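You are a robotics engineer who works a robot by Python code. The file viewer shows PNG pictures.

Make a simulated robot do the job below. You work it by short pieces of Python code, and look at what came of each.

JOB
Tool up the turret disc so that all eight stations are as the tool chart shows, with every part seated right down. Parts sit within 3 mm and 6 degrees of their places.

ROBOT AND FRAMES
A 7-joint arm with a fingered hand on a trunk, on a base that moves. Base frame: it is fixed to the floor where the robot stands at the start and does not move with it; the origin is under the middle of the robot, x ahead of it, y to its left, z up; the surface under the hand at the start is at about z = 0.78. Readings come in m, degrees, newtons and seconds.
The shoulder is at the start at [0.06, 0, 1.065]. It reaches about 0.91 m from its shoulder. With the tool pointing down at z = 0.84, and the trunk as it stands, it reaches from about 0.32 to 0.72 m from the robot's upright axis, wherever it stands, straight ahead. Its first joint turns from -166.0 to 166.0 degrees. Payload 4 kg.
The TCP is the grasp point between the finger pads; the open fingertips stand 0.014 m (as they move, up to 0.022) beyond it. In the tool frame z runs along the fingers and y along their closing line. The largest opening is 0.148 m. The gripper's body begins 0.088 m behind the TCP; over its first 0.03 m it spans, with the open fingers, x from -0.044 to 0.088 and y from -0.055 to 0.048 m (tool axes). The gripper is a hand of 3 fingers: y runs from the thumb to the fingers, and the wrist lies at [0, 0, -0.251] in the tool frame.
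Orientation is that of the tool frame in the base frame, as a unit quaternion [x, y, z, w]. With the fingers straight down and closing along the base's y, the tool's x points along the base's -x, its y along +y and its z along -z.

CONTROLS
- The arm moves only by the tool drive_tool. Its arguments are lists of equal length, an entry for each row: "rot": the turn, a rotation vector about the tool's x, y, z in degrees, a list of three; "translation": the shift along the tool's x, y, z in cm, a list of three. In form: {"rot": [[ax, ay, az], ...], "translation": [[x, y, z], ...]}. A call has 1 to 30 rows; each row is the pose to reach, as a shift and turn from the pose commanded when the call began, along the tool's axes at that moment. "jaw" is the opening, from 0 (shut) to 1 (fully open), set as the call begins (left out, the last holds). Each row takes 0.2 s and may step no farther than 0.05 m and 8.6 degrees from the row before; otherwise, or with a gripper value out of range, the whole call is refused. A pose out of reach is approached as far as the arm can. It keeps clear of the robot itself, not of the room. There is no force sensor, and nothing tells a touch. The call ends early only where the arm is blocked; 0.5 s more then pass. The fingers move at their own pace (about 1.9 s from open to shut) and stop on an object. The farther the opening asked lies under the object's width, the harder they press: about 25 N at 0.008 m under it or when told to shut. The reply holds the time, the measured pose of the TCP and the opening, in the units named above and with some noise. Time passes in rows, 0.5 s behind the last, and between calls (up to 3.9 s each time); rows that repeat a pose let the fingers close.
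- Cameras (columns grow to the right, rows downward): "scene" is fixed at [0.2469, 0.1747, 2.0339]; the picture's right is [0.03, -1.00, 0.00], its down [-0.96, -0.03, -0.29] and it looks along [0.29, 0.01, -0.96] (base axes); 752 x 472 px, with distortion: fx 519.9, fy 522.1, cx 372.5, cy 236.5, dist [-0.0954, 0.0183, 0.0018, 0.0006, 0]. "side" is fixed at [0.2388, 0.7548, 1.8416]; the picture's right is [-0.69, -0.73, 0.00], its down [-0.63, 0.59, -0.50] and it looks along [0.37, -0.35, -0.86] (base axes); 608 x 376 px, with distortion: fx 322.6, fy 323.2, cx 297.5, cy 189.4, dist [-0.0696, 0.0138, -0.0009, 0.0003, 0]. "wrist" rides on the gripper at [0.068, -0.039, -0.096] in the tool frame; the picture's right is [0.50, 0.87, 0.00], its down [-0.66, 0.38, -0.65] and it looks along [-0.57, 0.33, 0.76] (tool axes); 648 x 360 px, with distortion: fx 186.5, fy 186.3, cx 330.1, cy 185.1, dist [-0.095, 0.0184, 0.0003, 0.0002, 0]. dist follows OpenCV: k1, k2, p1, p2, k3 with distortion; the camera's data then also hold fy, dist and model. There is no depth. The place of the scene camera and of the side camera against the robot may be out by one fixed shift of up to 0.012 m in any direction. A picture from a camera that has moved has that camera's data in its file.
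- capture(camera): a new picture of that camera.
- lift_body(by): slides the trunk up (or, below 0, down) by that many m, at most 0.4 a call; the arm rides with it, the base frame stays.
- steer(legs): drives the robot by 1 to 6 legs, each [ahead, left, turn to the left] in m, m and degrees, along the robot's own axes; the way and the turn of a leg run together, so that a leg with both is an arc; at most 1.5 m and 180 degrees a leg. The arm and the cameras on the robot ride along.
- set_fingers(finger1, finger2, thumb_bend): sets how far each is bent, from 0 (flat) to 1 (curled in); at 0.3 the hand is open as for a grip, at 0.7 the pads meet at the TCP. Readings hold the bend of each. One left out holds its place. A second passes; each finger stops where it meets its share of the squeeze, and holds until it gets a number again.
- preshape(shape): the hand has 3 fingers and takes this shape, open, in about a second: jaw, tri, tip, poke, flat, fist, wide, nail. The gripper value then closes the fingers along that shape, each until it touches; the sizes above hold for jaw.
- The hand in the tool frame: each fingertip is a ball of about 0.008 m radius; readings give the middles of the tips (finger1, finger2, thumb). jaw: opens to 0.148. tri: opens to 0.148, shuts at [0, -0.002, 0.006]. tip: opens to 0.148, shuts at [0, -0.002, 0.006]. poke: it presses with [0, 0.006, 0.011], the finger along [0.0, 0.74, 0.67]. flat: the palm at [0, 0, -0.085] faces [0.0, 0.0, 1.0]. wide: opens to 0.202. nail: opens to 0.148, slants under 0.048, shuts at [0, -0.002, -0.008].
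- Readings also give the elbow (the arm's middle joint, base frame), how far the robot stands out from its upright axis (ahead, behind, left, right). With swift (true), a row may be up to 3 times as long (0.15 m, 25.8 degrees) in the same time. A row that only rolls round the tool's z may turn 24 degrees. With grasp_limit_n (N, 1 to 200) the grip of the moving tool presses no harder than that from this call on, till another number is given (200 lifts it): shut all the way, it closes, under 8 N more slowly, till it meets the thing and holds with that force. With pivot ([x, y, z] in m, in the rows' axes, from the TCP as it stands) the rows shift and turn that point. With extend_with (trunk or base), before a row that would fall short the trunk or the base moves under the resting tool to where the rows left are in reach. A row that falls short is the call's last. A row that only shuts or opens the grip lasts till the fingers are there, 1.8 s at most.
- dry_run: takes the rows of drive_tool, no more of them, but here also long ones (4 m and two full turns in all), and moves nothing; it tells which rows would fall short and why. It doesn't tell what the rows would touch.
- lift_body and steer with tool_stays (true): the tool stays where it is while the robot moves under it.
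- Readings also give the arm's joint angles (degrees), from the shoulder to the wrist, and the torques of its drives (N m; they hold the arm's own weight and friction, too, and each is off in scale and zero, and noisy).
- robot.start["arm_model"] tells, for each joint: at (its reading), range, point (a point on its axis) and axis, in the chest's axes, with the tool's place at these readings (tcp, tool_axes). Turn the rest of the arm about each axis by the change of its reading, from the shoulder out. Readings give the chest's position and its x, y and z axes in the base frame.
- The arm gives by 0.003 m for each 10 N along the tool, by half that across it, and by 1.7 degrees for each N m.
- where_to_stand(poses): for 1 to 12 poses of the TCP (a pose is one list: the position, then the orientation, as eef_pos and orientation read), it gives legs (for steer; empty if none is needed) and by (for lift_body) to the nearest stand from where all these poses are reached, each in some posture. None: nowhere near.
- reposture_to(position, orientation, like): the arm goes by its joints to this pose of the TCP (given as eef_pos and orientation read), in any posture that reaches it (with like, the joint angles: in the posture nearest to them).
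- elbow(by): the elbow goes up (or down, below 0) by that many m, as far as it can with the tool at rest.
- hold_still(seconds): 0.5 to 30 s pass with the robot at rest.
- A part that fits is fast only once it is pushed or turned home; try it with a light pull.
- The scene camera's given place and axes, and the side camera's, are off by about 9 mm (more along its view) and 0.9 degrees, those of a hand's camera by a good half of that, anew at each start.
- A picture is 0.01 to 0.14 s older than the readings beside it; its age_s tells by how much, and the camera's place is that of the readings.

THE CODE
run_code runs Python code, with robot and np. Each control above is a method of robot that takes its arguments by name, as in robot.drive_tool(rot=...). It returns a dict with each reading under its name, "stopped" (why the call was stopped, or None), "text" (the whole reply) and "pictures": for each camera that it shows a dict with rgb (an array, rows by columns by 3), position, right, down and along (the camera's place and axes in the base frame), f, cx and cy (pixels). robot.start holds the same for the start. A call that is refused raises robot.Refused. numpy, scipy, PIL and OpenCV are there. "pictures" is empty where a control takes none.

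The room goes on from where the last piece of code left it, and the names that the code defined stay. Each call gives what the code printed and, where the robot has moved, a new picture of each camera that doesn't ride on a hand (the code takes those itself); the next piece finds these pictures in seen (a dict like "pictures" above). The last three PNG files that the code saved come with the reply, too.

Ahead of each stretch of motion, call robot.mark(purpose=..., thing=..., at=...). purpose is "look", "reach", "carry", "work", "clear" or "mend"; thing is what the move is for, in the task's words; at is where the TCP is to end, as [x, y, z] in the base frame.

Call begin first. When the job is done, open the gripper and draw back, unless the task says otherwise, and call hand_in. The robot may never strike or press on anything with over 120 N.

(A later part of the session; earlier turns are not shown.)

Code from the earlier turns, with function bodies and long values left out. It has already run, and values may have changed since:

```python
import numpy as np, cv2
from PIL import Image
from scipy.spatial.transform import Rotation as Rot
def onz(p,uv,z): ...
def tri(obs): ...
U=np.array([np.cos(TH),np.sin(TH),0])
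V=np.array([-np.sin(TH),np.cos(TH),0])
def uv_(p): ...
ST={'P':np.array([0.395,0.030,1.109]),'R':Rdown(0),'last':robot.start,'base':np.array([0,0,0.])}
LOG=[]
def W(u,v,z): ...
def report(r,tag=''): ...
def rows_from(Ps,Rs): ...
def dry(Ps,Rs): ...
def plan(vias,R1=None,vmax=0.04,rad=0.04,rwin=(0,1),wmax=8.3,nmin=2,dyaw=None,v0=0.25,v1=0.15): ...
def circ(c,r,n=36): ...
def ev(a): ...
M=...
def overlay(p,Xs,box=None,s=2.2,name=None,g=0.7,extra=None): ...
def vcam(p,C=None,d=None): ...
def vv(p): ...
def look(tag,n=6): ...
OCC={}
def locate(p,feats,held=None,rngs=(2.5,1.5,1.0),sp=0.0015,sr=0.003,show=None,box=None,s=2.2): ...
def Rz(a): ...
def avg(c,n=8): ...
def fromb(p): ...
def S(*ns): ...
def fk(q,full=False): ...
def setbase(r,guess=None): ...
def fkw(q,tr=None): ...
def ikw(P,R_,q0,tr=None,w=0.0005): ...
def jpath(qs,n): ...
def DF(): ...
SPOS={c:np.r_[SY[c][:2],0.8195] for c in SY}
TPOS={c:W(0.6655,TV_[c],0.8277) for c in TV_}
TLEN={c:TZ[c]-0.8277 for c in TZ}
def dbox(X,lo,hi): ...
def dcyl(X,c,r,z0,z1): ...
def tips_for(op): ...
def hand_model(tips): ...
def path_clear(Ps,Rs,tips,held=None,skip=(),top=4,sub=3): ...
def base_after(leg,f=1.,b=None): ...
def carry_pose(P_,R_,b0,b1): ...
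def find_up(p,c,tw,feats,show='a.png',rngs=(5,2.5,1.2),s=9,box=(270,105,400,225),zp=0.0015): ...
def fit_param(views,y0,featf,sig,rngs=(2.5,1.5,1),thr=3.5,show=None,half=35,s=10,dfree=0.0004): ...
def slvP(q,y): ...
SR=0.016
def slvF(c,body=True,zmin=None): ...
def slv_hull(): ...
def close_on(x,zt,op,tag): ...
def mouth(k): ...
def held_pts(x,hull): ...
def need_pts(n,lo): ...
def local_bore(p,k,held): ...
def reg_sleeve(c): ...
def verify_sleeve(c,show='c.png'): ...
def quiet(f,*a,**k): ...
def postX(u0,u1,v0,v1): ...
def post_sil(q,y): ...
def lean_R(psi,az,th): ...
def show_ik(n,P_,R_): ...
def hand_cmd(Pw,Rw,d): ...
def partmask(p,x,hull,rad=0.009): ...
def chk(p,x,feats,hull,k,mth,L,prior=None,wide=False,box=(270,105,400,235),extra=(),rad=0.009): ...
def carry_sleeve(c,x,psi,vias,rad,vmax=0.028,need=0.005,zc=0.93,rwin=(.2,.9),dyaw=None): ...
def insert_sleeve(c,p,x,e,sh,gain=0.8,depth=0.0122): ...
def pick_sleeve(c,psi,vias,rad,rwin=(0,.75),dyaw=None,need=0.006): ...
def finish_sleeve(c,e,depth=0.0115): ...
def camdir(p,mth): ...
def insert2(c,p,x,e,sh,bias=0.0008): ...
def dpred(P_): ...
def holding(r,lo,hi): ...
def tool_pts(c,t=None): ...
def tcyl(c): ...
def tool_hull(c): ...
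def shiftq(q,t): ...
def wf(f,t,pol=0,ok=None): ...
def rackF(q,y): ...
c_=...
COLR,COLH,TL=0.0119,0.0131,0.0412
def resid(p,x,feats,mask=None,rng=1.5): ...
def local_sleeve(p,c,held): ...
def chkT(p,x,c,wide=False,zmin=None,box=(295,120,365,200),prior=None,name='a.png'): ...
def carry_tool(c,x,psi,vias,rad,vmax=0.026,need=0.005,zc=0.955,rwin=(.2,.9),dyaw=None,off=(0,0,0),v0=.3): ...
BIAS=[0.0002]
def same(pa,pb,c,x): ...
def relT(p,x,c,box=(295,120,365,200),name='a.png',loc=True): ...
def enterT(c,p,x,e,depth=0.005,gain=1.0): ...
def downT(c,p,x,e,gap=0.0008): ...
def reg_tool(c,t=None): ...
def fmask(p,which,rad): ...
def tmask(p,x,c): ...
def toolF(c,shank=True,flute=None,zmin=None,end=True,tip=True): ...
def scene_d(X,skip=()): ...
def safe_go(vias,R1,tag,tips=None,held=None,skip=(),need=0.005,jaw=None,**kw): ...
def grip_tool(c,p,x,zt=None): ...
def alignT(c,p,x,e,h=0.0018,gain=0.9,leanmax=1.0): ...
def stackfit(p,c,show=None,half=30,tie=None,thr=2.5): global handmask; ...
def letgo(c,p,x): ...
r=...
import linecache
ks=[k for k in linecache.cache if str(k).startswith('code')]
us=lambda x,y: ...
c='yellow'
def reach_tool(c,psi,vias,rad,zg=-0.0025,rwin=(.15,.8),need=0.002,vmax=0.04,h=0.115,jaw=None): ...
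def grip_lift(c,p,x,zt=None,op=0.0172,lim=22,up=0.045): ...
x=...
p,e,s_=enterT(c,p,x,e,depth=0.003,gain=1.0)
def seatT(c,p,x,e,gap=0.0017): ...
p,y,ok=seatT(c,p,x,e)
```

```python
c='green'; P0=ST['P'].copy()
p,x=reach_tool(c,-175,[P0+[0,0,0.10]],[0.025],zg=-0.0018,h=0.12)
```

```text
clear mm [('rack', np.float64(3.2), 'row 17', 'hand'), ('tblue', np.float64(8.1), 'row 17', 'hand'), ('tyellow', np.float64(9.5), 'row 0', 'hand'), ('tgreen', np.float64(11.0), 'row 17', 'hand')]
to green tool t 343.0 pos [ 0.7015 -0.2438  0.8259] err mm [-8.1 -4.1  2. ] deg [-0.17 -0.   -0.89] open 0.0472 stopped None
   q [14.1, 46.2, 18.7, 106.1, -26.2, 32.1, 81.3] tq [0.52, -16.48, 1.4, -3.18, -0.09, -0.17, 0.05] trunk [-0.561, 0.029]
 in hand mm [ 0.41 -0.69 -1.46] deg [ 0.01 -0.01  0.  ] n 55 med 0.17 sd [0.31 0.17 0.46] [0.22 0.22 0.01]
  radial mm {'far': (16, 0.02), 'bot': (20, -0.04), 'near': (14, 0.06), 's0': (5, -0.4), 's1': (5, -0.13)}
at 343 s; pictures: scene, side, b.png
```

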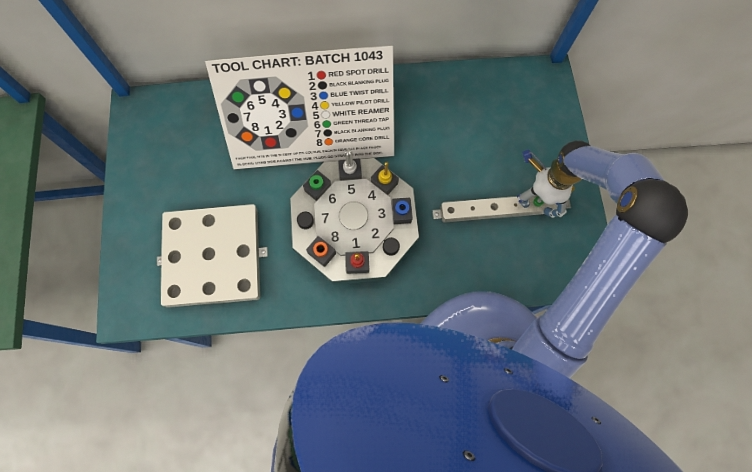

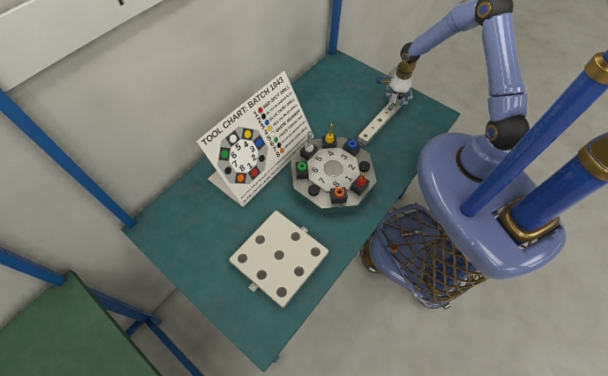

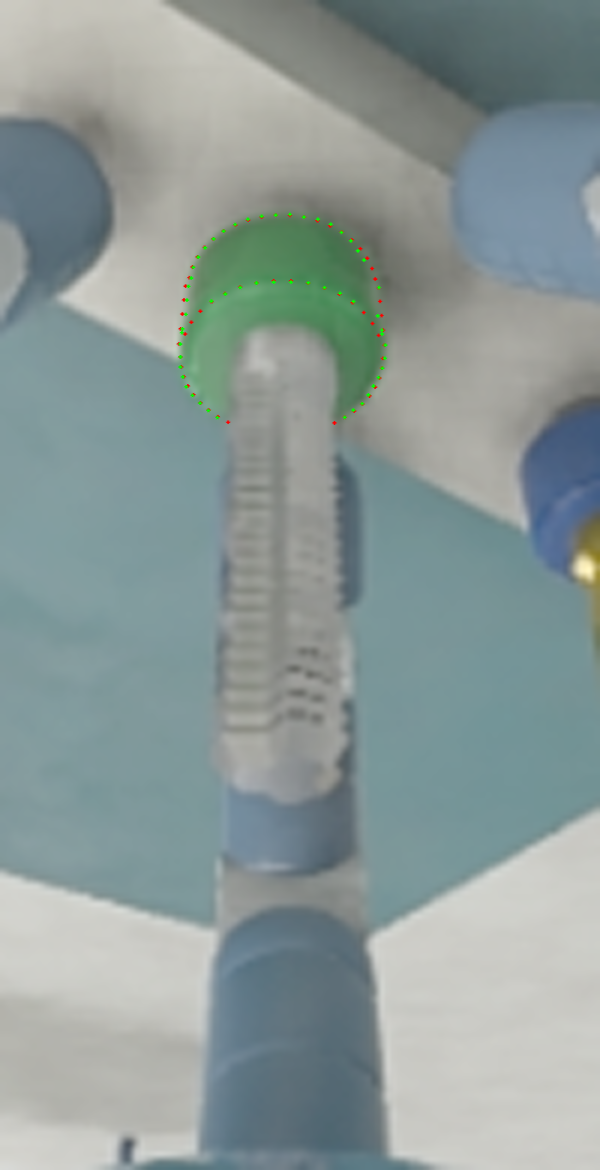

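```python
p,x=grip_lift(c,p,x)
```

```text
grip green tool t 343.9 pos [ 0.7015 -0.2438  0.8257] err mm [-8.1 -4.1  1.8] deg [-0.17 -0.   -0.89] open 0.0249 stopped None
   q [14.1, 46.2, 18.7, 106.1, -26.2, 32.1, 81.2] tq [0.4, -16.24, 1.44, -3.64, -0.06, -0.1, 0.05] trunk [-0.561, 0.029]
   [[13.6, 8.4, 3.8], [-13.4, 8.1, 4.9], [-1.0, -16.8, 5.1]]
 in hand mm [ 0.38 -1.09 -1.96] deg [-0.18 -0.52  0.  ] n 29 med 0.18 sd [0.36 0.22 0.51] [0.99 0.82 0.01]
lift green tool t 345.5 pos [ 0.7021 -0.2445  0.8702] err mm [-7.5 -4.8  1.3] deg [-0.29 -0.01 -0.89] open 0.0241 stopped None
   q [15.9, 40.5, 21.1, 106.6, -23.2, 37.1, 78.8] tq [0.57, -15.3, 1.58, -4.24, -0.02, -0.01, 0.04] trunk [-0.561, 0.029]
   [[15.3, 9.1, 3.7], [-13.4, 8.1, 4.9], [-1.0, -16.8, 5.1]]
 in-hand shift (corr,du,dv) collar [-0.92, 0.5, 0.2] tip [-0.85, 0.7, -0.3]
 in hand mm [ 0.82 -0.9  -2.14] deg [-1.19  0.08 -0.  ] n 58 med 0.16 sd [0.3  0.2  0.45] [0.27 0.32 0.01]
  radial mm {'far': (18, 0.06), 'bot': (7, 0.0), 'near': (8, 0.1), 's1': (1, -0.1), 'end': (13, 0.07), 't0': (5, -0.28), 't1': (7, -0.19)}
at 346 s; pictures: scene, side, b.png
```

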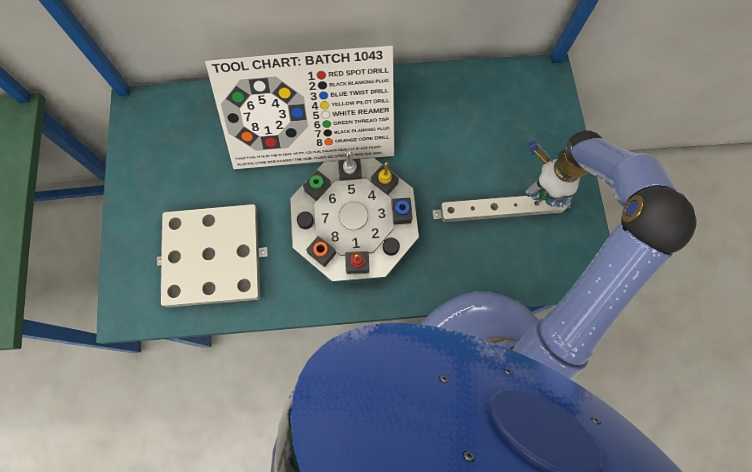

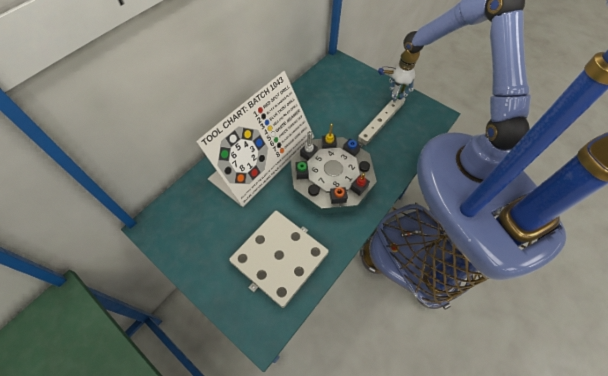

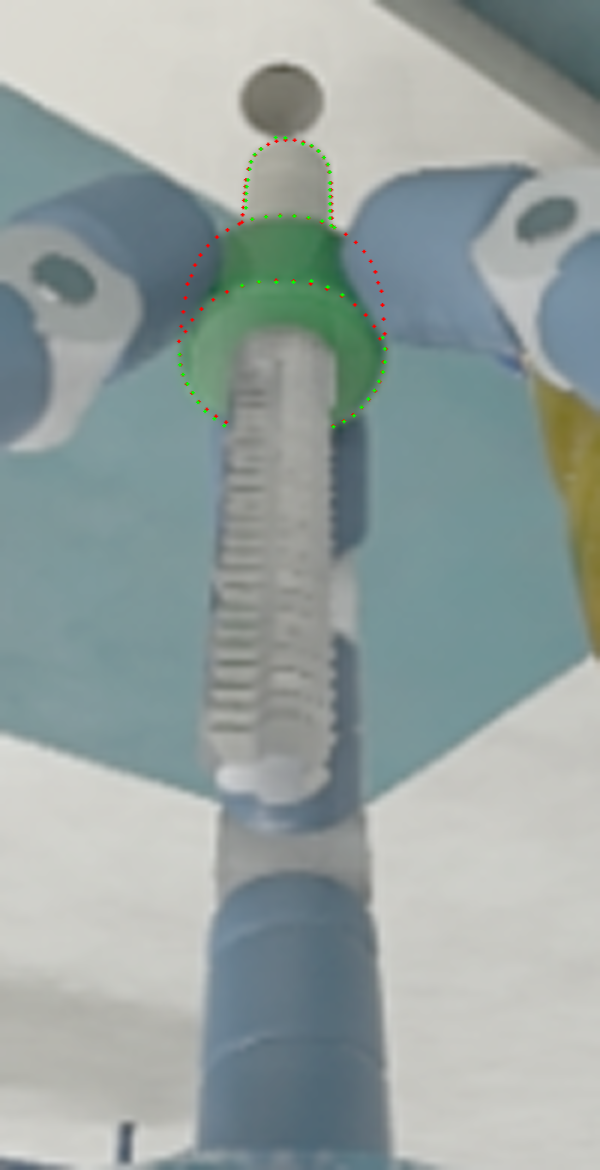

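```python
pl=p; P0=ST['P'].copy()
p,x,e,sh=carry_tool('green',x,-170,[P0+[0,0,0.05]+0.015*V,W(0.665,-0.08,0.958),W(0.672,0.15,0.958)],[0.04,0.06,0.07,0.02],zc=0.956,v0=.2,rwin=(.25,.9),vmax=0.026,off=np.array([.0003,-.0001,0])); same(pl,p,c,x)
```

```text
clear mm [('sgreen', np.float64(8.0), 'row 25', 'part'), ('B6', np.float64(18.7), 'row 25', 'part'), ('tyellow', np.float64(22.5), 'row 17', 'hand'), ('twhite', np.float64(25.3), 'row 21', 'hand')]
over 6t t 351.2 pos [0.705  0.3053 0.9347] err mm [-0.5 -3.3 -1.2] deg [-0.11  0.22 -0.92] open 0.0156 stopped None
   q [-47.2, 56.0, 27.8, 63.4, -23.8, 65.5, 128.3] tq [0.69, -20.2, 2.25, -5.11, -0.11, -0.18, 0.08] trunk [-0.561, 0.029]
Traceback (most recent call last):
  File "code189", line 2, in <module>
    p,x,e,sh=carry_tool('green',x,-170,[P0+[0,0,0.05]+0.015*V,W(0.665,-0.08,0.958),W(0.672,0.15,0.958)],[0.04,0.06,0.07,0.02],zc=0.956,v0=.2,rwin=(.25,.9),vmax=0.026,off=np.array([.0003,-.0001,0])); same(pl,p,c,x)
             ~~~~~~~~~~^^^^^^^^^^^^^^^^^^^^^^^^^^^^^^^^^^^^^^^^^^^^^^^^^^^^^^^^^^^^^^^^^^^^^^^^^^^^^^^^^^^^^^^^^^^^^^^^^^^^^^^^^^^^^^^^^^^^^^^^^^^^^^^^^^^^^^^^^^^^^^^^^^^^^^^^^^^^^^^^^^^^^^^^^^^^^^
  File "code158", line 36, in carry_tool
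    holding(r,0.020,0.029); print('  ',np.round(np.array(r['fingertips'])*1000,1).tolist())
    ~~~~~~~^^^^^^^^^^^^^^^
  File "code143", line 3, in holding
    if not (lo-0.002<r['opening']<hi): raise RuntimeError('hold lost: opening %.4f'%r['opening'])
                                       ^^^^^^^^^^^^^^^^^^^^^^^^^^^^^^^^^^^^^^^^^^^^^^^^^^^^^^^^^^
RuntimeError: hold lost: opening 0.0156
at 351 s; pictures: scene, side
```

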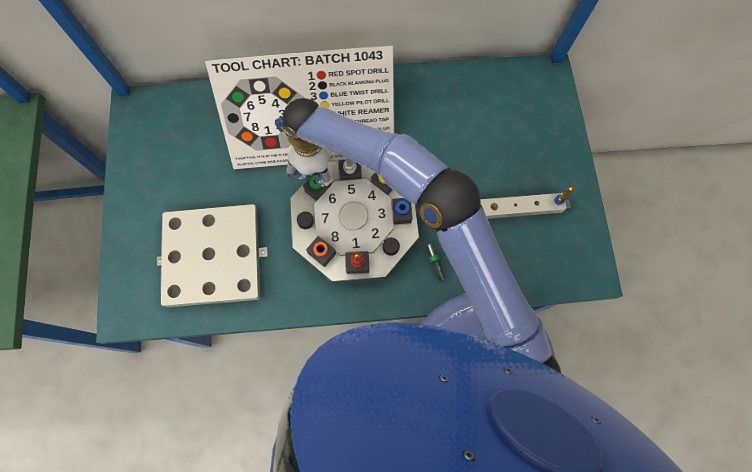

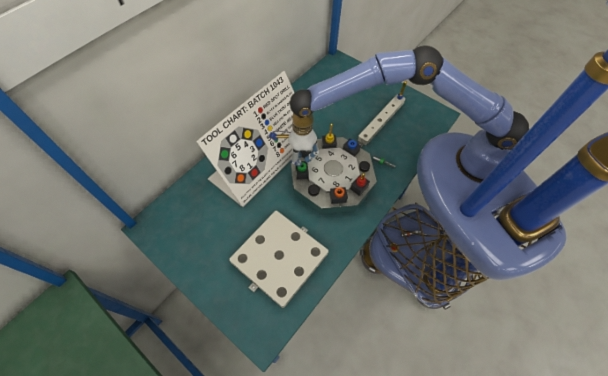

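```python
print(ST['last']['fingertips'],ST['last']['bend'])
TGREEN=TPOS.pop('green')
p=look('lost green',10); locate(p,DF(),rngs=(4,2.5,1.5,1),sp=0.003,sr=0.005); plost2=p
overlay(vv(p),[TPOS[k_][None]+[0,0,TLEN[k_]] for k_ in TPOS]+[circ(SPOS['blue'],SR,20)[0]],name='a.png',s=2.5)
sc=avg('scene',30); sd_=avg('side',30)
for v_,n_ in((sc,'scene'),(sd_,'side')): v_['cam']=n_; v_['d']=np.zeros(6)
a=overlay(vv(sc),[],box=(410,232,465,292),s=14,g=.7); b=overlay(vv(sd_),[],box=(362,145,407,180),s=24,g=.7); Image.fromarray(np.hstack([a,b])).save('b.png')
overlay(vv(sd_),[],box=(360,190,480,290),s=8,name='c.png',g=.7)
tags=[l['tag'] for l in LOG]
for i,l in enumerate(LOG):
    if l['tag'].startswith('over') and i:
        a_=LOG[i-1]['r']; b_=l['r']; print(l['tag'],'dt %.1f'%(b_['time']-a_['time']),'dist %.2f'%np.linalg.norm(np.subtract(b_['eef_pos'],a_['eef_pos'])),a_['opening'],b_['opening'])
```

```text
[[0.014, 0.0076, 0.006], [-0.0139, 0.0081, 0.0058], [-0.0003, -0.0162, 0.0056]] [0.65, 0.65, 0.66]
 hand off mm [-0.39 -4.5   0.  ] deg [-0.31  0.08 -0.96] n 139 med 0.15 sd [0.13 0.12 0.2 ] [0.08 0.08 0.05]
over 6 dt 2.7 dist 0.23 0.0439 0.0434
over 4 dt 4.1 dist 0.43 0.0477 0.0461
over 4 dt 4.6 dist 0.49 0.0448 0.0431
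over 5 dt 4.5 dist 0.39 0.0426 0.0413
over 3 dt 5.7 dist 0.57 0.0432 0.0417
over 8 dt 3.5 dist 0.37 0.0461 0.045
over 7 dt 2.7 dist 0.25 0.0349 0.0347
over 2 dt 4.2 dist 0.54 0.0356 0.0002
over plug dt 3.2 dist 0.38 0.0467 0.0465
over 2 dt 5.2 dist 0.39 0.0364 0.0362
over deck dt 5.4 dist 0.73 0.0461 0.0461
over 1 dt 6.5 dist 0.83 0.0494 0.0489
over 1 dt 1.8 dist 0.10 0.0489 0.0489
over 3 dt 5.0 dist 0.65 0.0297 0.0299
over 4 dt 3.4 dist 0.25 0.0251 0.0248
over 5 dt 4.0 dist 0.35 0.026 0.0247
over 8 dt 4.3 dist 0.38 0.0236 0.0233
over 6 dt 6.0 dist 0.74 0.0245 0.0243
over 1 dt 5.5 dist 0.61 0.0209 0.0217
over 5t dt 3.3 dist 0.27 0.0241 0.024
over 1t dt 4.2 dist 0.34 0.0215 0.0213
over 8t dt 5.3 dist 0.46 0.0228 0.0177
over 4t dt 3.9 dist 0.34 0.0211 0.0211
over 6t dt 5.7 dist 0.55 0.0241 0.0156
at 351 s; pictures: a.png, b.png, c.png
```

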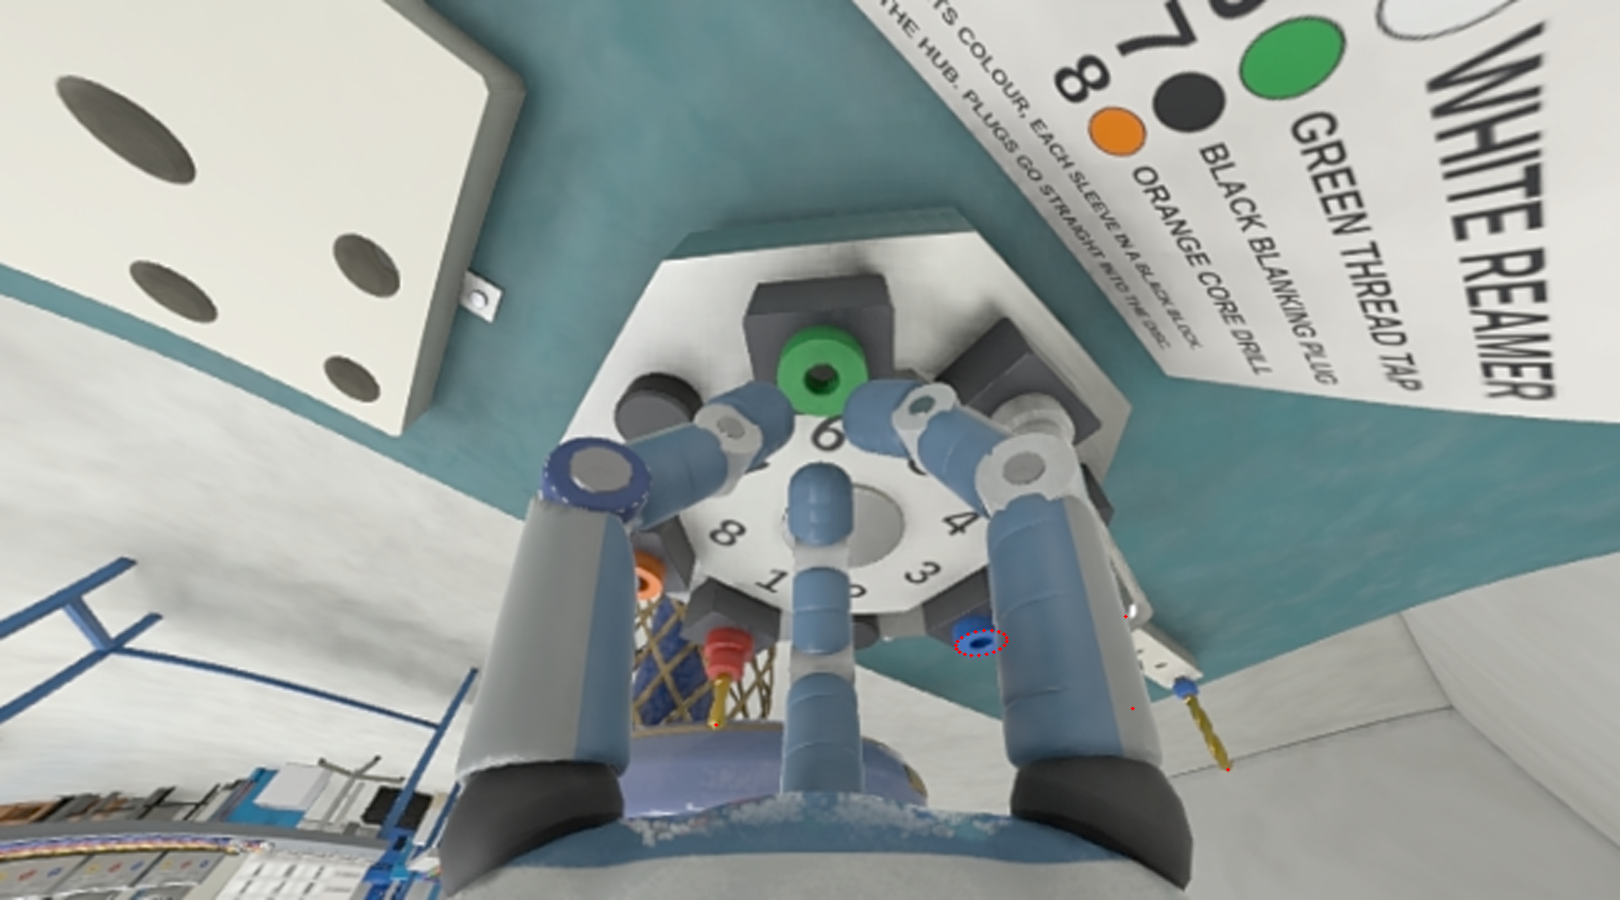

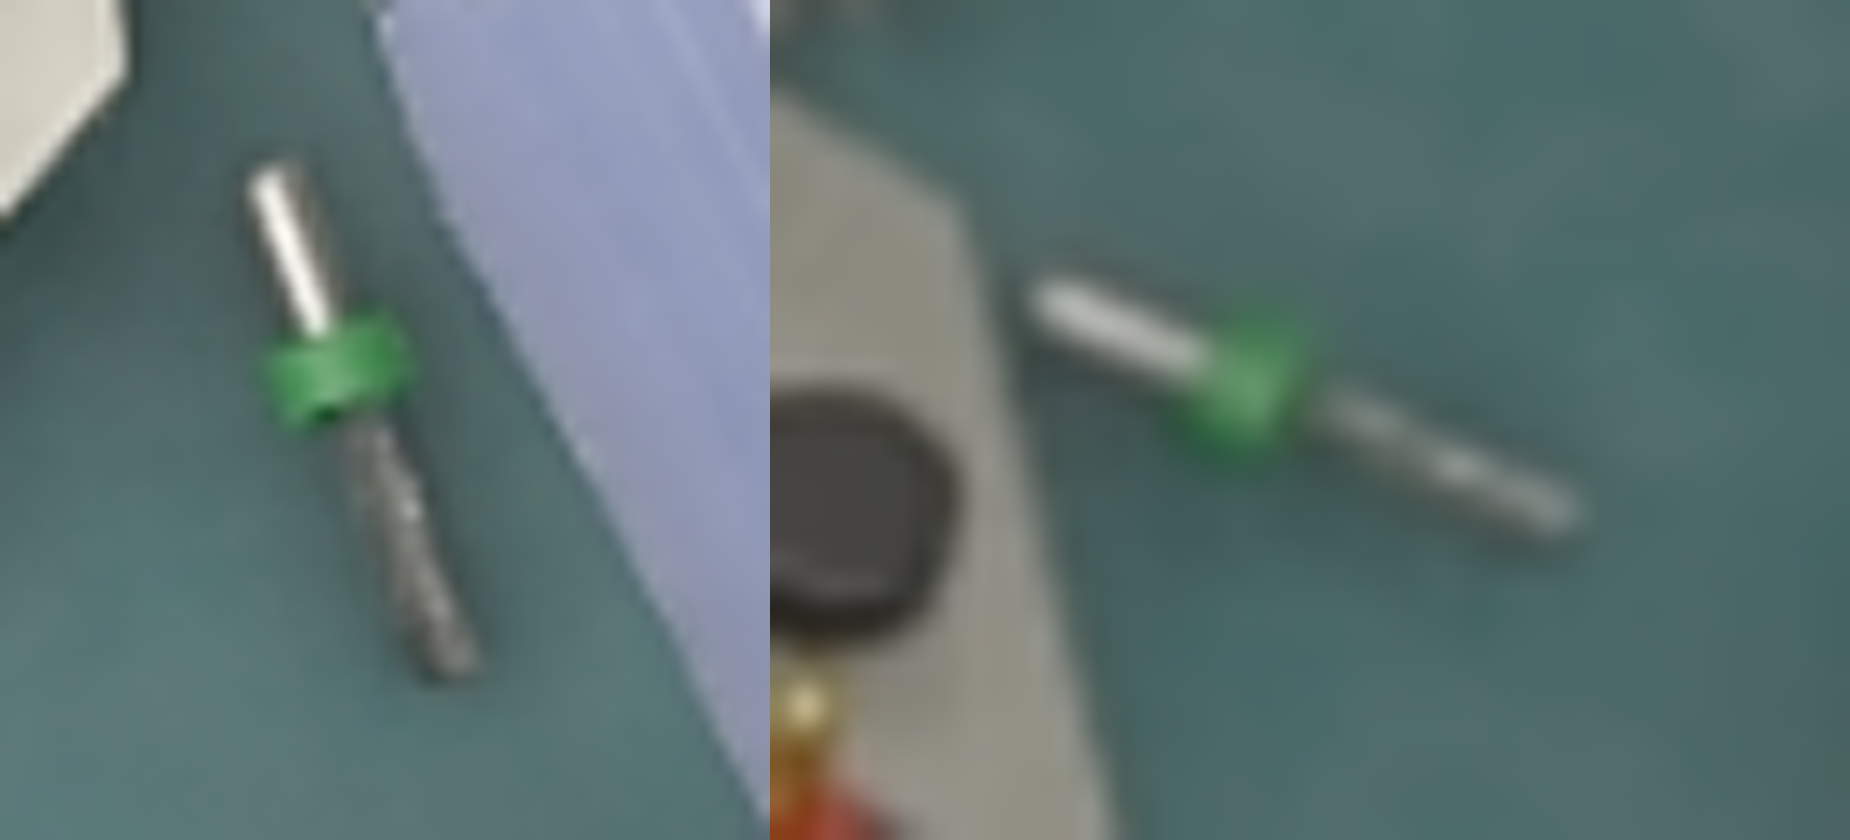

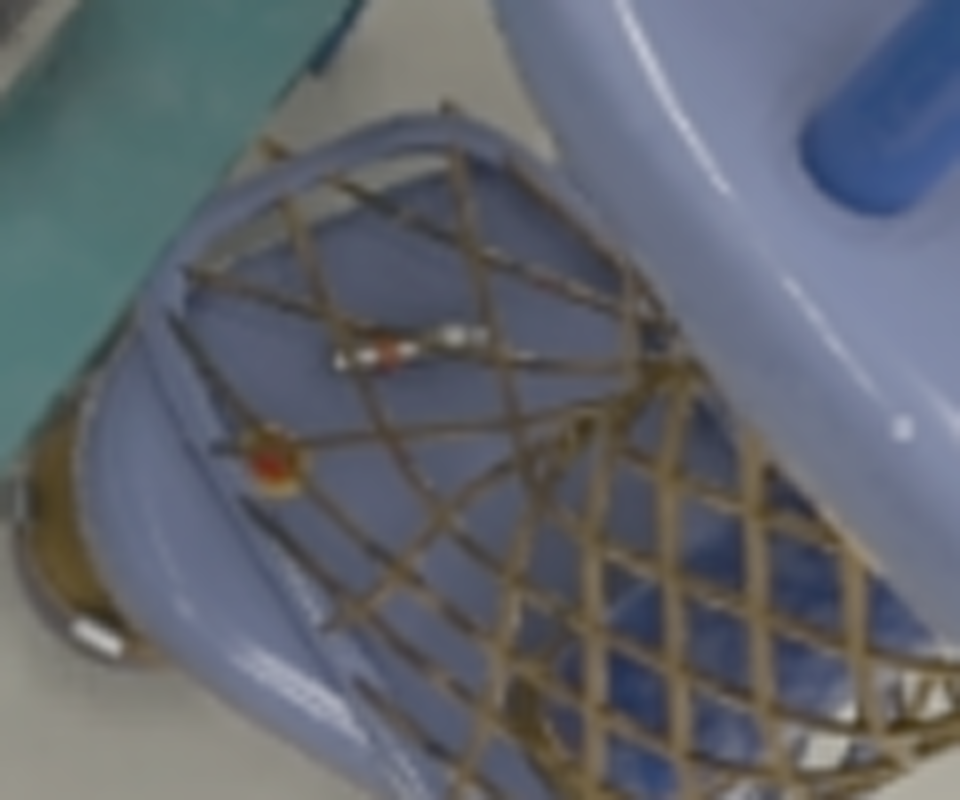

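```python
u1=lambda x,y:(np.array([x,y])+.5)/14-.5+[410,232]; u2=lambda x,y:(np.array([x-770,y])+.5)/24-.5+[362,145]
G={}
for n_,a,b,z in(('end',(277,172),(1035,290),.795),('collar',(340,373),(1250,385),.792),('tip',(450,680),(1580,520),.786)):
    X,e_=tri([(vcam(sc),u1(*a)),(vcam(sd_),u2(*b))]); G[n_]=onz(vcam(sc),u1(*a)[None],z)[0]; print(n_,np.round(uv_(X),4),e_,np.round(uv_(G[n_]),4))
print(np.linalg.norm(G['end']-G['tip']),np.linalg.norm(G['end']-G['collar']))
ax=G['tip']-G['end']; print('axis az',np.degrees(np.arctan2(ax@V,ax@U)))
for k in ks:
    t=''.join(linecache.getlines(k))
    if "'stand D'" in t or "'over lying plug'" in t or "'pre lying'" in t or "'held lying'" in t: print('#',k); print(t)
```

```text
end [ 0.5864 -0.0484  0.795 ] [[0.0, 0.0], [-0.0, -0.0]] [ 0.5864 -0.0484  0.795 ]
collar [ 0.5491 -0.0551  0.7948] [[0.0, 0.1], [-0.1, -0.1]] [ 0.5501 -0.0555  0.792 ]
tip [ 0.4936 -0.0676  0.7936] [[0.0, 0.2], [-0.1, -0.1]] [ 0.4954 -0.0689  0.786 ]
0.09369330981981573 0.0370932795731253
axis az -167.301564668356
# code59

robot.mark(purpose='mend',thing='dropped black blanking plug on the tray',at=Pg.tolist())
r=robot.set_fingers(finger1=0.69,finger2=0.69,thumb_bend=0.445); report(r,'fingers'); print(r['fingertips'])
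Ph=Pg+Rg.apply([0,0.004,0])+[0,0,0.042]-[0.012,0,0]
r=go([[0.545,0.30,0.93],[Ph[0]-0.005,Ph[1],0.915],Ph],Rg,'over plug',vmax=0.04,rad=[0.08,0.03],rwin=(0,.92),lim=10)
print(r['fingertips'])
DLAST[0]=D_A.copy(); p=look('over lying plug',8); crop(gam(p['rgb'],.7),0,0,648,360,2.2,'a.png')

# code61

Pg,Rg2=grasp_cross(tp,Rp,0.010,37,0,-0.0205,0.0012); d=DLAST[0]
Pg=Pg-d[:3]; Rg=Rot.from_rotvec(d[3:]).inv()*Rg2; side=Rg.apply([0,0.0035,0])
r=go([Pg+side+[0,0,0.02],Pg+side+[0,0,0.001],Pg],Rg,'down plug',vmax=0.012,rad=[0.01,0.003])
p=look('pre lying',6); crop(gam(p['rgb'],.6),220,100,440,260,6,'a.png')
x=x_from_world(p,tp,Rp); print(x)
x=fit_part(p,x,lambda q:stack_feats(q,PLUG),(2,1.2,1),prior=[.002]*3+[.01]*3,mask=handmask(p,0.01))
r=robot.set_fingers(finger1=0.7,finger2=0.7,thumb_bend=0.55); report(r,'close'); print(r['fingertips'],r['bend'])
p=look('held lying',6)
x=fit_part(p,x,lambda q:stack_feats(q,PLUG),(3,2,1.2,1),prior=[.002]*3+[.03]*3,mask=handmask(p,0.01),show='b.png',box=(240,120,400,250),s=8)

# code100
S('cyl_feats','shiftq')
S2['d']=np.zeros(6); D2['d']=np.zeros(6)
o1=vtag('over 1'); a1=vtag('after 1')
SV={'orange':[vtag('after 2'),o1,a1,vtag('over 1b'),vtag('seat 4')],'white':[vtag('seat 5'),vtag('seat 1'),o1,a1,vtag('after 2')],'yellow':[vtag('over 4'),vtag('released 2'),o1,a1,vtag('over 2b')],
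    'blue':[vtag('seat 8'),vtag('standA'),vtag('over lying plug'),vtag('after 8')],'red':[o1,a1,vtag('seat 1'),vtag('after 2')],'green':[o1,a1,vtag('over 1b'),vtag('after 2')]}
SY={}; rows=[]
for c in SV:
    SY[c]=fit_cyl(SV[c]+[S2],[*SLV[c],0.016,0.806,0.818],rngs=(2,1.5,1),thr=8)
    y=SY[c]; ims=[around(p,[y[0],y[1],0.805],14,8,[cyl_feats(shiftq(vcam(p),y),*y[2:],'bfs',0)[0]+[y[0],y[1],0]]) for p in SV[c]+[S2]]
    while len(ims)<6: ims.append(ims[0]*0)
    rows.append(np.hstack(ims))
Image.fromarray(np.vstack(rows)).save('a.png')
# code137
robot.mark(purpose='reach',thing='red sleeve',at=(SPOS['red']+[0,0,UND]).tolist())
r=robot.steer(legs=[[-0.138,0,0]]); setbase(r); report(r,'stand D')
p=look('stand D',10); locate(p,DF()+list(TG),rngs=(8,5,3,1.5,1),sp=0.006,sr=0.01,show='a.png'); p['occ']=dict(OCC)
at 351 s; pictures: none, as the robot has not moved
```

```python
def side_grasp(t,a,s_,eps,yrod,delta=0.0,zt=0.0055):
    n=np.array([0,0,-1.]); n=n-(n@a)*a; n/=np.linalg.norm(n); e_=np.radians(eps)
    zh=np.cos(e_)*n-np.sin(e_)*a; xh=np.cos(e_)*a+np.sin(e_)*n; yh=np.cross(zh,xh)
    return t+s_*a-yrod*yh-zt*zh-delta*n,Rot.from_matrix(np.c_[xh,yh,zh])
def side_put(top,az,s_,eps,yrod,zt=0.0055):
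    """hand that holds the upright tool (collar top at top), fingers pointing along table angle az"""
    a=np.array([0,0,1.]); n=ev(M['dth']+az); e_=np.radians(eps)
    zh=np.cos(e_)*n-np.sin(e_)*a; xh=np.cos(e_)*a+np.sin(e_)*n; yh=np.cross(zh,xh)
    return top+s_*a-yrod*yh-zt*zh,Rot.from_matrix(np.c_[xh,yh,zh])
ag=ev(M['dth']-167.3); ag=ag*np.cos(np.radians(6))+[0,0,-np.sin(np.radians(6))]; tg=W(.5500,-.0555,.792)+0.007*ag
DB=0.12*np.array([-0.245,-0.970,0]); DW=Rz(ST['base'][2]).apply(DB); print('shift uv',uv_(DW))
Pg,Rg=side_grasp(tg,ag,0.019,3,-0.009)
Pi,Ri=side_put(SPOS['green']+[0,0,TL+.008],45,0.019,3,-0.006)
q0=np.array(ST['last']['joint angles'])
qg,e_=ikw(Pg-DW,Rg,[-45,40,10,125,-10,25,-75]); qh,_=ikw(Pg-DW+[0,0,.2],Rg,qg); qi,e2=ikw(Pi-DW,Ri,[-55,45,5,105,0,-45,95]); print(np.round(qg),np.round(qh),np.round(qi),e_,e2)
Ps,Rs=plan([ST['P']+[0,0,0.075],Pg-DW+[0,0,0.215]],Rg,dyaw=183,rad=0.03,rwin=(.15,1)); print(len(Ps)); 
Ps2=Ps[1::2]+[Ps[-1],Pg-DW+[0,0,.1],Pg-DW]; Rs2=Rs[1::2]+[Rg]*3
print(dry(Ps2,Rs2))
Pa,Ra,Q=jpath([qg,qh,qi],8); print(dry(Ps2+Pa,Rs2+Ra))
```

```text
shift uv [-0.0767 -0.0924  0.    ]
[-58.  42.  -4. 127.  -5.   2. -68.] [-58.  11.  -3. 126.  -3.  35. -71.] [-57.  61.   3.  99. -13. -66.  92.] 4.1148683380284555e-06 2.3918157922693677e-06
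26
would fall short: row 13, 14, 15, 16 (row 13: the arm would meet the robot's body; short by 0.004 m and 77.0 degrees; another posture of the arm reaches the last pose; with extend_with the robot looks for a place from which the rows are in reach)
fingertips at the last pose, as now bent (base frame): [[0.57, 0.113, 0.787], [0.596, 0.122, 0.792], [0.591, 0.095, 0.789]]
would fall short: row 13, 14, 15, 16, 17, 18, 19 (row 13: the arm would meet the robot's body; short by 0.004 m and 77.0 degrees; another posture of the arm reaches the last pose; with extend_with the robot looks for a place from which the rows are in reach)
fingertips at the last pose, as now bent (base frame): [[0.781, 0.391, 0.971], [0.78, 0.39, 0.943], [0.762, 0.405, 0.957]]
at 351 s; pictures: scene, side
```

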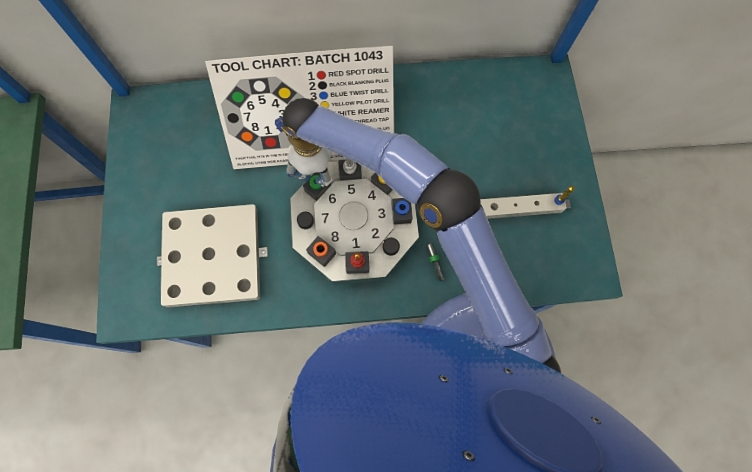

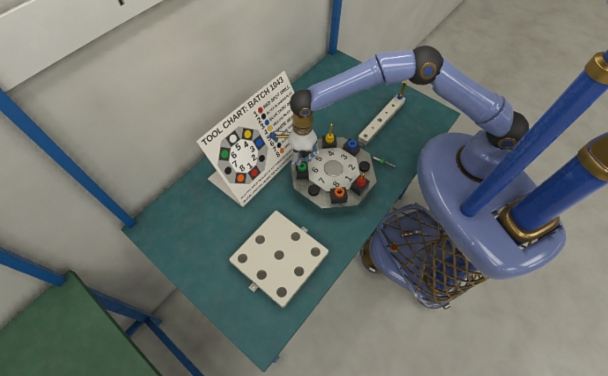

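```python
def sub(Ps,Rs,n):
    ii=np.unique(np.linspace(0,len(Ps)-1,min(n,len(Ps))).round().astype(int)); return [Ps[i] for i in ii],[Rs[i] for i in ii]
for s_len in (0.12,0.16,0.20):
    DW=Rz(ST['base'][2]).apply(s_len*np.array([-0.245,-0.970,0]))
    Ps,Rs=plan([W(.545,-.03,.945)-DW,Pg-DW+[0,0,0.06],Pg-DW],Rg,dyaw=183,rad=[0.08,0.02],rwin=(0,.8))
    a,b=sub(Ps,Rs,16); print(s_len,len(Ps),dry(a,b).split('\n')[0])
    qg,e_=ikw(Pg-DW,Rg,[-45,40,10,125,-10,25,-75]); qi,e2=ikw(Pi-DW,Ri,[-55,45,5,105,0,-45,95]); print(np.round(qg),np.round(qi))
```

```text
0.12 27 would fall short: row 14, 15, 16 (row 14: the arm would meet the robot's body; short by 0.004 m and 41.0 degrees; another posture of the arm reaches the last pose; with extend_with the robot looks for a place from which the rows are in reach)
[-58.  42.  -4. 127.  -5.   2. -68.] [-57.  61.   3.  99. -13. -66.  92.]
0.16 27 would fall short: row 14, 15, 16 (row 14: joint 7 at its end (1 is at the shoulder); short by 0.004 m and 48.0 degrees; another posture of the arm reaches the last pose; with extend_with the robot looks for a place from which the rows are in reach)
[-59.  44.  -3. 120.  -6.   8. -65.] [-59.  64.   4.  89. -12. -60.  92.]
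0.2 27 would fall short: row 14, 15, 16 (row 14: joint 7 at its end (1 is at the shoulder); short by 0.003 m and 55.0 degrees; another posture of the arm reaches the last pose; with extend_with the robot looks for a place from which the rows are in reach)
[-60.  47.  -2. 112.  -7.  13. -62.] [-60.  68.   4.  78. -11. -53.  93.]
at 351 s; pictures: scene, side
```

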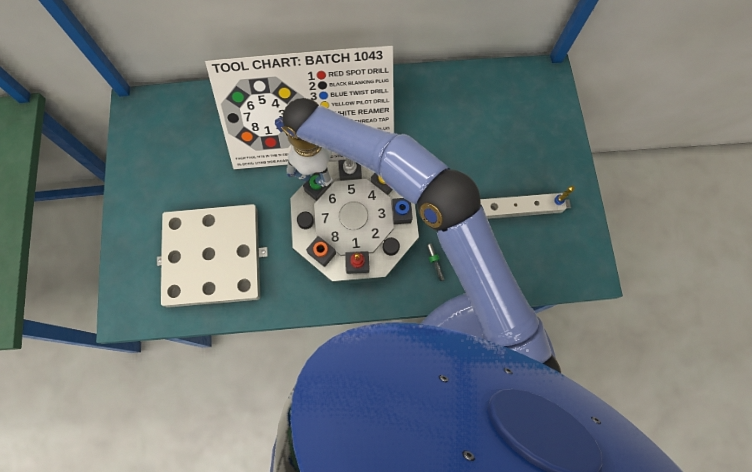

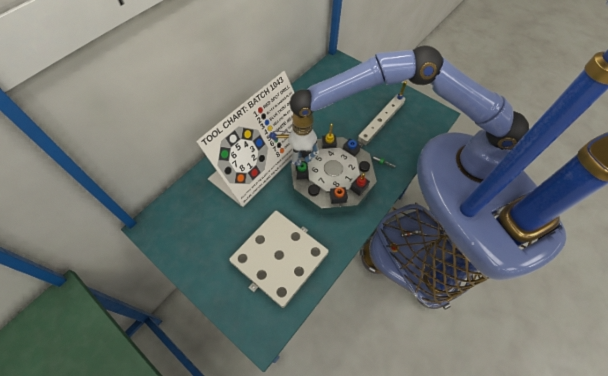

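```python
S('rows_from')
_rows_from=rows_from
def rows_from(Ps,Rs):
    ro,tr=_rows_from(Ps,Rs); out=[]; prev=np.zeros(3)
    for v in np.array(ro,float):
        n=np.linalg.norm(v)
        if n>1e-6:
            alt=v-360*v/n
            if np.linalg.norm(alt-prev)<np.linalg.norm(v-prev): v=alt
        out.append(v.tolist()); prev=v
    return out,tr
for s_len in (0.10,0.12,0.16):
    DW=Rz(ST['base'][2]).apply(s_len*np.array([-0.245,-0.970,0]))
    Ps,Rs=plan([W(.545,-.03,.945)-DW,Pg-DW+[0,0,0.06],Pg-DW],Rg,dyaw=183,rad=[0.08,0.02],rwin=(0,.8))
    a,b=sub(Ps,Rs,16); print(s_len,len(Ps),dry(a,b).split('\n')[0])
    qg,e_=ikw(Pg-DW,Rg,[-45,40,10,125,-10,25,-75]); qi,e2=ikw(Pi-DW,Ri,[-55,45,5,105,0,-45,95]); qh,_=ikw(Pg-DW+[0,0,.12],Rg,qg)
    Pa,Ra,Q=jpath([qg,qh,qi],12); print('   then',dry(a+Pa,b+Ra).split('\n')[0])
```

```text
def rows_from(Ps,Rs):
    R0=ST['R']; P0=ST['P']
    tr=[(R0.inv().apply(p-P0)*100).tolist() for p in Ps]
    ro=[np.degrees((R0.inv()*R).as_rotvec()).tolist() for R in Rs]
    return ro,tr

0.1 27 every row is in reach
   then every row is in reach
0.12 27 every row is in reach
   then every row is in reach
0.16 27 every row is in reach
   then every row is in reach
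at 351 s; pictures: scene, side
```

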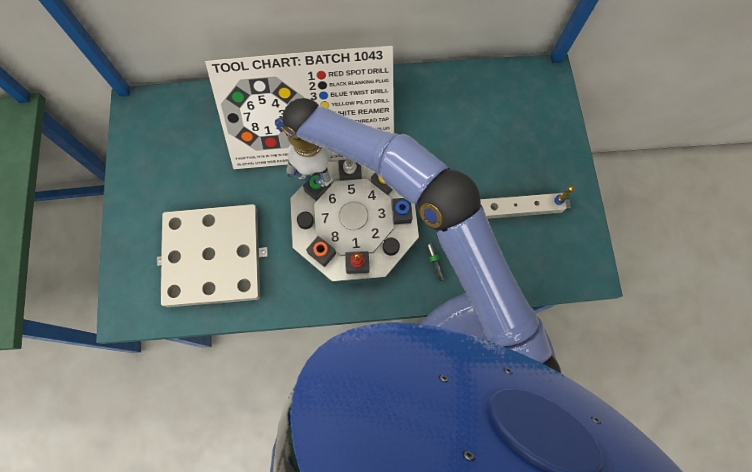

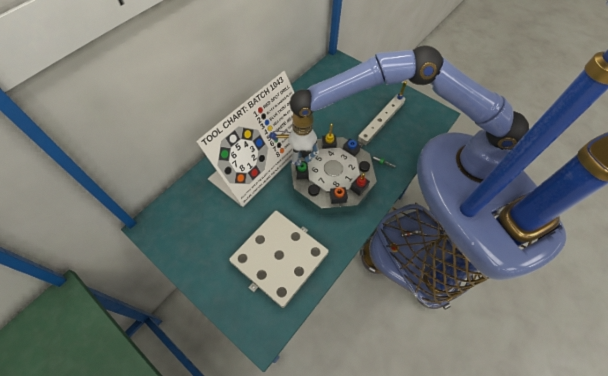

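```python
ao=np.array([-0.245,-0.970,-0.048]); ao/=np.linalg.norm(ao); to=np.array([0.105,0.010,0.278])+0.007*ao
Pb,Rb2=side_grasp(to,ao,0.022,4,-0.009); print(Pb,np.round(Rb2.as_matrix(),2))
Rw_=Rz(ST['base'][2])*Rb2
q0=np.array(ST['last']['joint angles'])
for tr_ in(-0.10,-0.13,-0.16,-0.20,-0.24):
  for j1 in (50,70,90,110):
    q,e_=ikw(fromb(Pb),Rw_,[j1,112,0,110,0,-45,95],tr=tr_,w=0.002); P_,R_,J=fk(q,True)
    Pd,Rd=fkw(q); 
    qm=[q[0]*.8+10,60,0,110,0,10,95]
    Pa,Ra,Q=jpath([q0,[20,35,10,95,-5,48,110],qm,q],24); Pa[-1]=Pd; Ra[-1]=Rd
    try: t=dry(Pa,Ra).split('\n')[0]
    except Exception as ex: t=str(ex)
    print(tr_,j1,np.round(q),round(e_,3),'elbow',np.round(J[3],2),t[:150])
```

```text
[ 0.089  -0.0165  0.2821] [[-0.24 -0.97  0.03]
 [-0.96  0.24  0.11]
 [-0.12  0.   -0.99]]
-0.1 50 [ 64. 118.   0. 111.  -6. -44. 135.] 0.088 elbow [ 0.18 -0.25 -0.19] every row is in reach
-0.1 70 [ 64. 118.   0. 111.  -6. -44. 134.] 0.088 elbow [ 0.18 -0.25 -0.19] every row is in reach
-0.1 90 [ 64. 118.   0. 111.  -6. -44. 134.] 0.088 elbow [ 0.18 -0.25 -0.19] every row is in reach
-0.1 110 [ 64. 118.   0. 111.  -6. -44. 134.] 0.088 elbow [ 0.18 -0.25 -0.19] every row is in reach
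-0.13 50 [ 78. 116.   2. 117.  -2. -47. 117.] 0.0 elbow [ 0.12 -0.28 -0.18] every row is in reach
-0.13 70 [ 85. 117.   3. 117.   1. -47. 108.] 0.0 elbow [ 0.09 -0.28 -0.18] every row is in reach
-0.13 90 [ 92. 117.   4. 117.   3. -47.  98.] 0.0 elbow [ 0.05 -0.28 -0.18] every row is in reach
-0.13 110 [100. 117.   5. 117.   5. -48.  89.] 0.0 elbow [ 0.02 -0.28 -0.19] every row is in reach
-0.16 50 [ 77. 113.   2. 123.  -1. -50. 117.] 0.0 elbow [ 0.13 -0.29 -0.16] every row is in reach
-0.16 70 [ 85. 113.   3. 123.   1. -50. 108.] 0.0 elbow [ 0.09 -0.29 -0.16] every row is in reach
-0.16 90 [ 92. 113.   4. 123.   3. -50.  98.] 0.0 elbow [ 0.05 -0.29 -0.17] every row is in reach
-0.16 110 [100. 114.   5. 123.   6. -51.  89.] 0.0 elbow [ 0.01 -0.29 -0.17] every row is in reach
-0.2 50 [ 77. 108.   2. 131.  -1. -53. 117.] 0.0 elbow [ 0.13 -0.3  -0.14] every row is in reach
-0.2 70 [ 85. 108.   3. 131.   1. -53. 108.] 0.0 elbow [ 0.09 -0.31 -0.14] every row is in reach
-0.2 90 [ 92. 109.   4. 131.   4. -54.  99.] 0.0 elbow [ 0.05 -0.31 -0.14] every row is in reach
-0.2 110 [100. 109.   6. 131.   6. -54.  89.] 0.0 elbow [ 0.01 -0.3  -0.15] every row is in reach
-0.24 50 [ 77. 103.   2. 139.  -1. -57. 117.] 0.0 elbow [ 0.13 -0.31 -0.11] would fall short: row 23, 24 (row 23: the arm would meet the robot's body; short by 0.012 m and 1.0 degrees; no clear posture reaches the last pose fr
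-0.24 70 [ 85. 104.   4. 139.   2. -57. 108.] 0.0 elbow [ 0.09 -0.32 -0.12] would fall short: row 23, 24 (row 23: the arm would meet the robot's body; short by 0.007 m and 0.0 degrees; no clear posture reaches the last pose fr
-0.24 90 [ 92. 104.   5. 139.   4. -57.  99.] 0.0 elbow [ 0.05 -0.32 -0.12] would fall short: row 23, 24 (row 23: the arm would meet the robot's body; short by 0.006 m and 0.0 degrees; no clear posture reaches the last pose fr
-0.24 110 [100. 105.   6. 139.   7. -58.  90.] 0.0 elbow [ 0.01 -0.31 -0.12] would fall short: row 23, 24 (row 23: the arm would meet the robot's body; short by 0.006 m and 0.0 degrees; no clear posture reaches the last pose fr
at 351 s; pictures: scene, side
```

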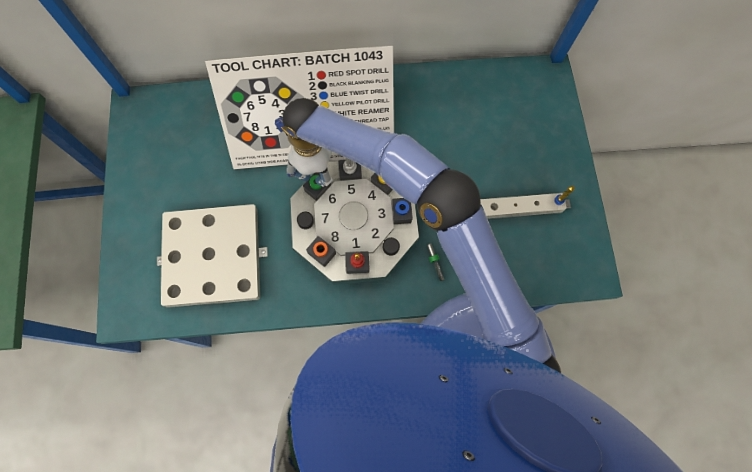

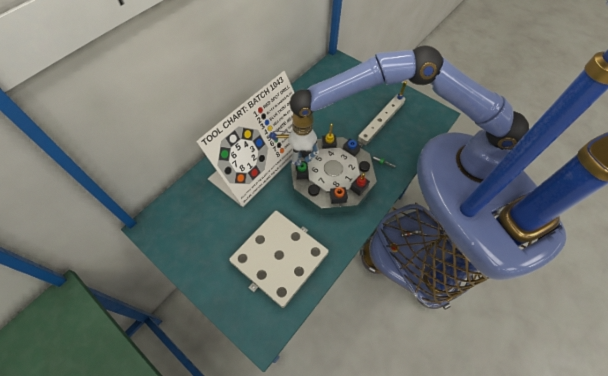

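```python
DB=0.13*np.array([-0.245,-0.970,0]); DW=Rz(ST['base'][2]).apply(DB)
c_=path_clear([ST['P']+DW*f for f in np.linspace(.1,1.1,11)],[ST['R']]*11,ST['last']['fingertips']); assert c_>0.015
robot.mark(purpose='mend',thing='green thread tap dropped on the bench',at=Pg.tolist())
r=robot.steer(legs=[[float(DB[0]),float(DB[1]),0]]); setbase(r); report(r,'stand E')
p=look('stand E',10); locate(p,DF(),rngs=(8,5,3,1.5,1),sp=0.006,sr=0.01,show='a.png'); p['occ']=dict(OCC)
sd_=avg('side',20); sd_['cam']='side'; sd_['d']=np.zeros(6); overlay(vv(sd_),[],box=(380,170,500,270),s=8,name='c.png',g=.7)
```

```text
clear mm [('twhite', np.float64(14.6), 'row 4', 'hand'), ('sgreen', np.float64(32.2), 'row 0', 'hand'), ('B6', np.float64(42.9), 'row 0', 'hand'), ('tyellow', np.float64(44.5), 'row 10', 'hand')]
Traceback (most recent call last):
  File "code196", line 2, in <module>
    c_=path_clear([ST['P']+DW*f for f in np.linspace(.1,1.1,11)],[ST['R']]*11,ST['last']['fingertips']); assert c_>0.015
                                                                                                                ^^^^^^^^
AssertionError
at 351 s; pictures: none, as the robot has not moved
```

```python
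robot.mark(purpose='mend',thing='green thread tap dropped on the bench',at=Pg.tolist())
r=robot.steer(legs=[[float(DB[0]),float(DB[1]),0]]); setbase(r); report(r,'stand E')
p=look('stand E',10); locate(p,DF(),rngs=(8,5,3,1.5,1),sp=0.006,sr=0.01,show='a.png'); p['occ']=dict(OCC)
sd_=avg('side',20); sd_['cam']='side'; sd_['d']=np.zeros(6); overlay(vv(sd_),[],box=(380,170,500,270),s=8,name='c.png',g=.7)
```

```text
base [  0.1457  -0.1944 -18.4404] uv [ 0.121 -0.211] read [0.146, -0.1933, -18.4] [0.1454, -0.1955, 1.1254] [0.404, 0.337, 0.626, 0.306]
stand E t 352.9 pos [0.6374 0.1946 0.936 ] err mm [ 0.6 -5.6  0.1] deg [ 0.01  0.24 -0.78] open 0.0156 stopped None
   q [-47.2, 55.9, 27.8, 63.5, -23.8, 65.4, 128.4] tq [0.37, -19.56, 2.35, -5.26, -0.06, -0.03, 0.05] trunk [-0.561, 0.029]
 hand off mm [ 0.37 -4.97  0.05] deg [-0.3   0.24 -0.98] n 134 med 0.13 sd [0.16 0.13 0.1 ] [0.07 0.09 0.04]
at 353 s; pictures: scene, side, a.png, c.png
```

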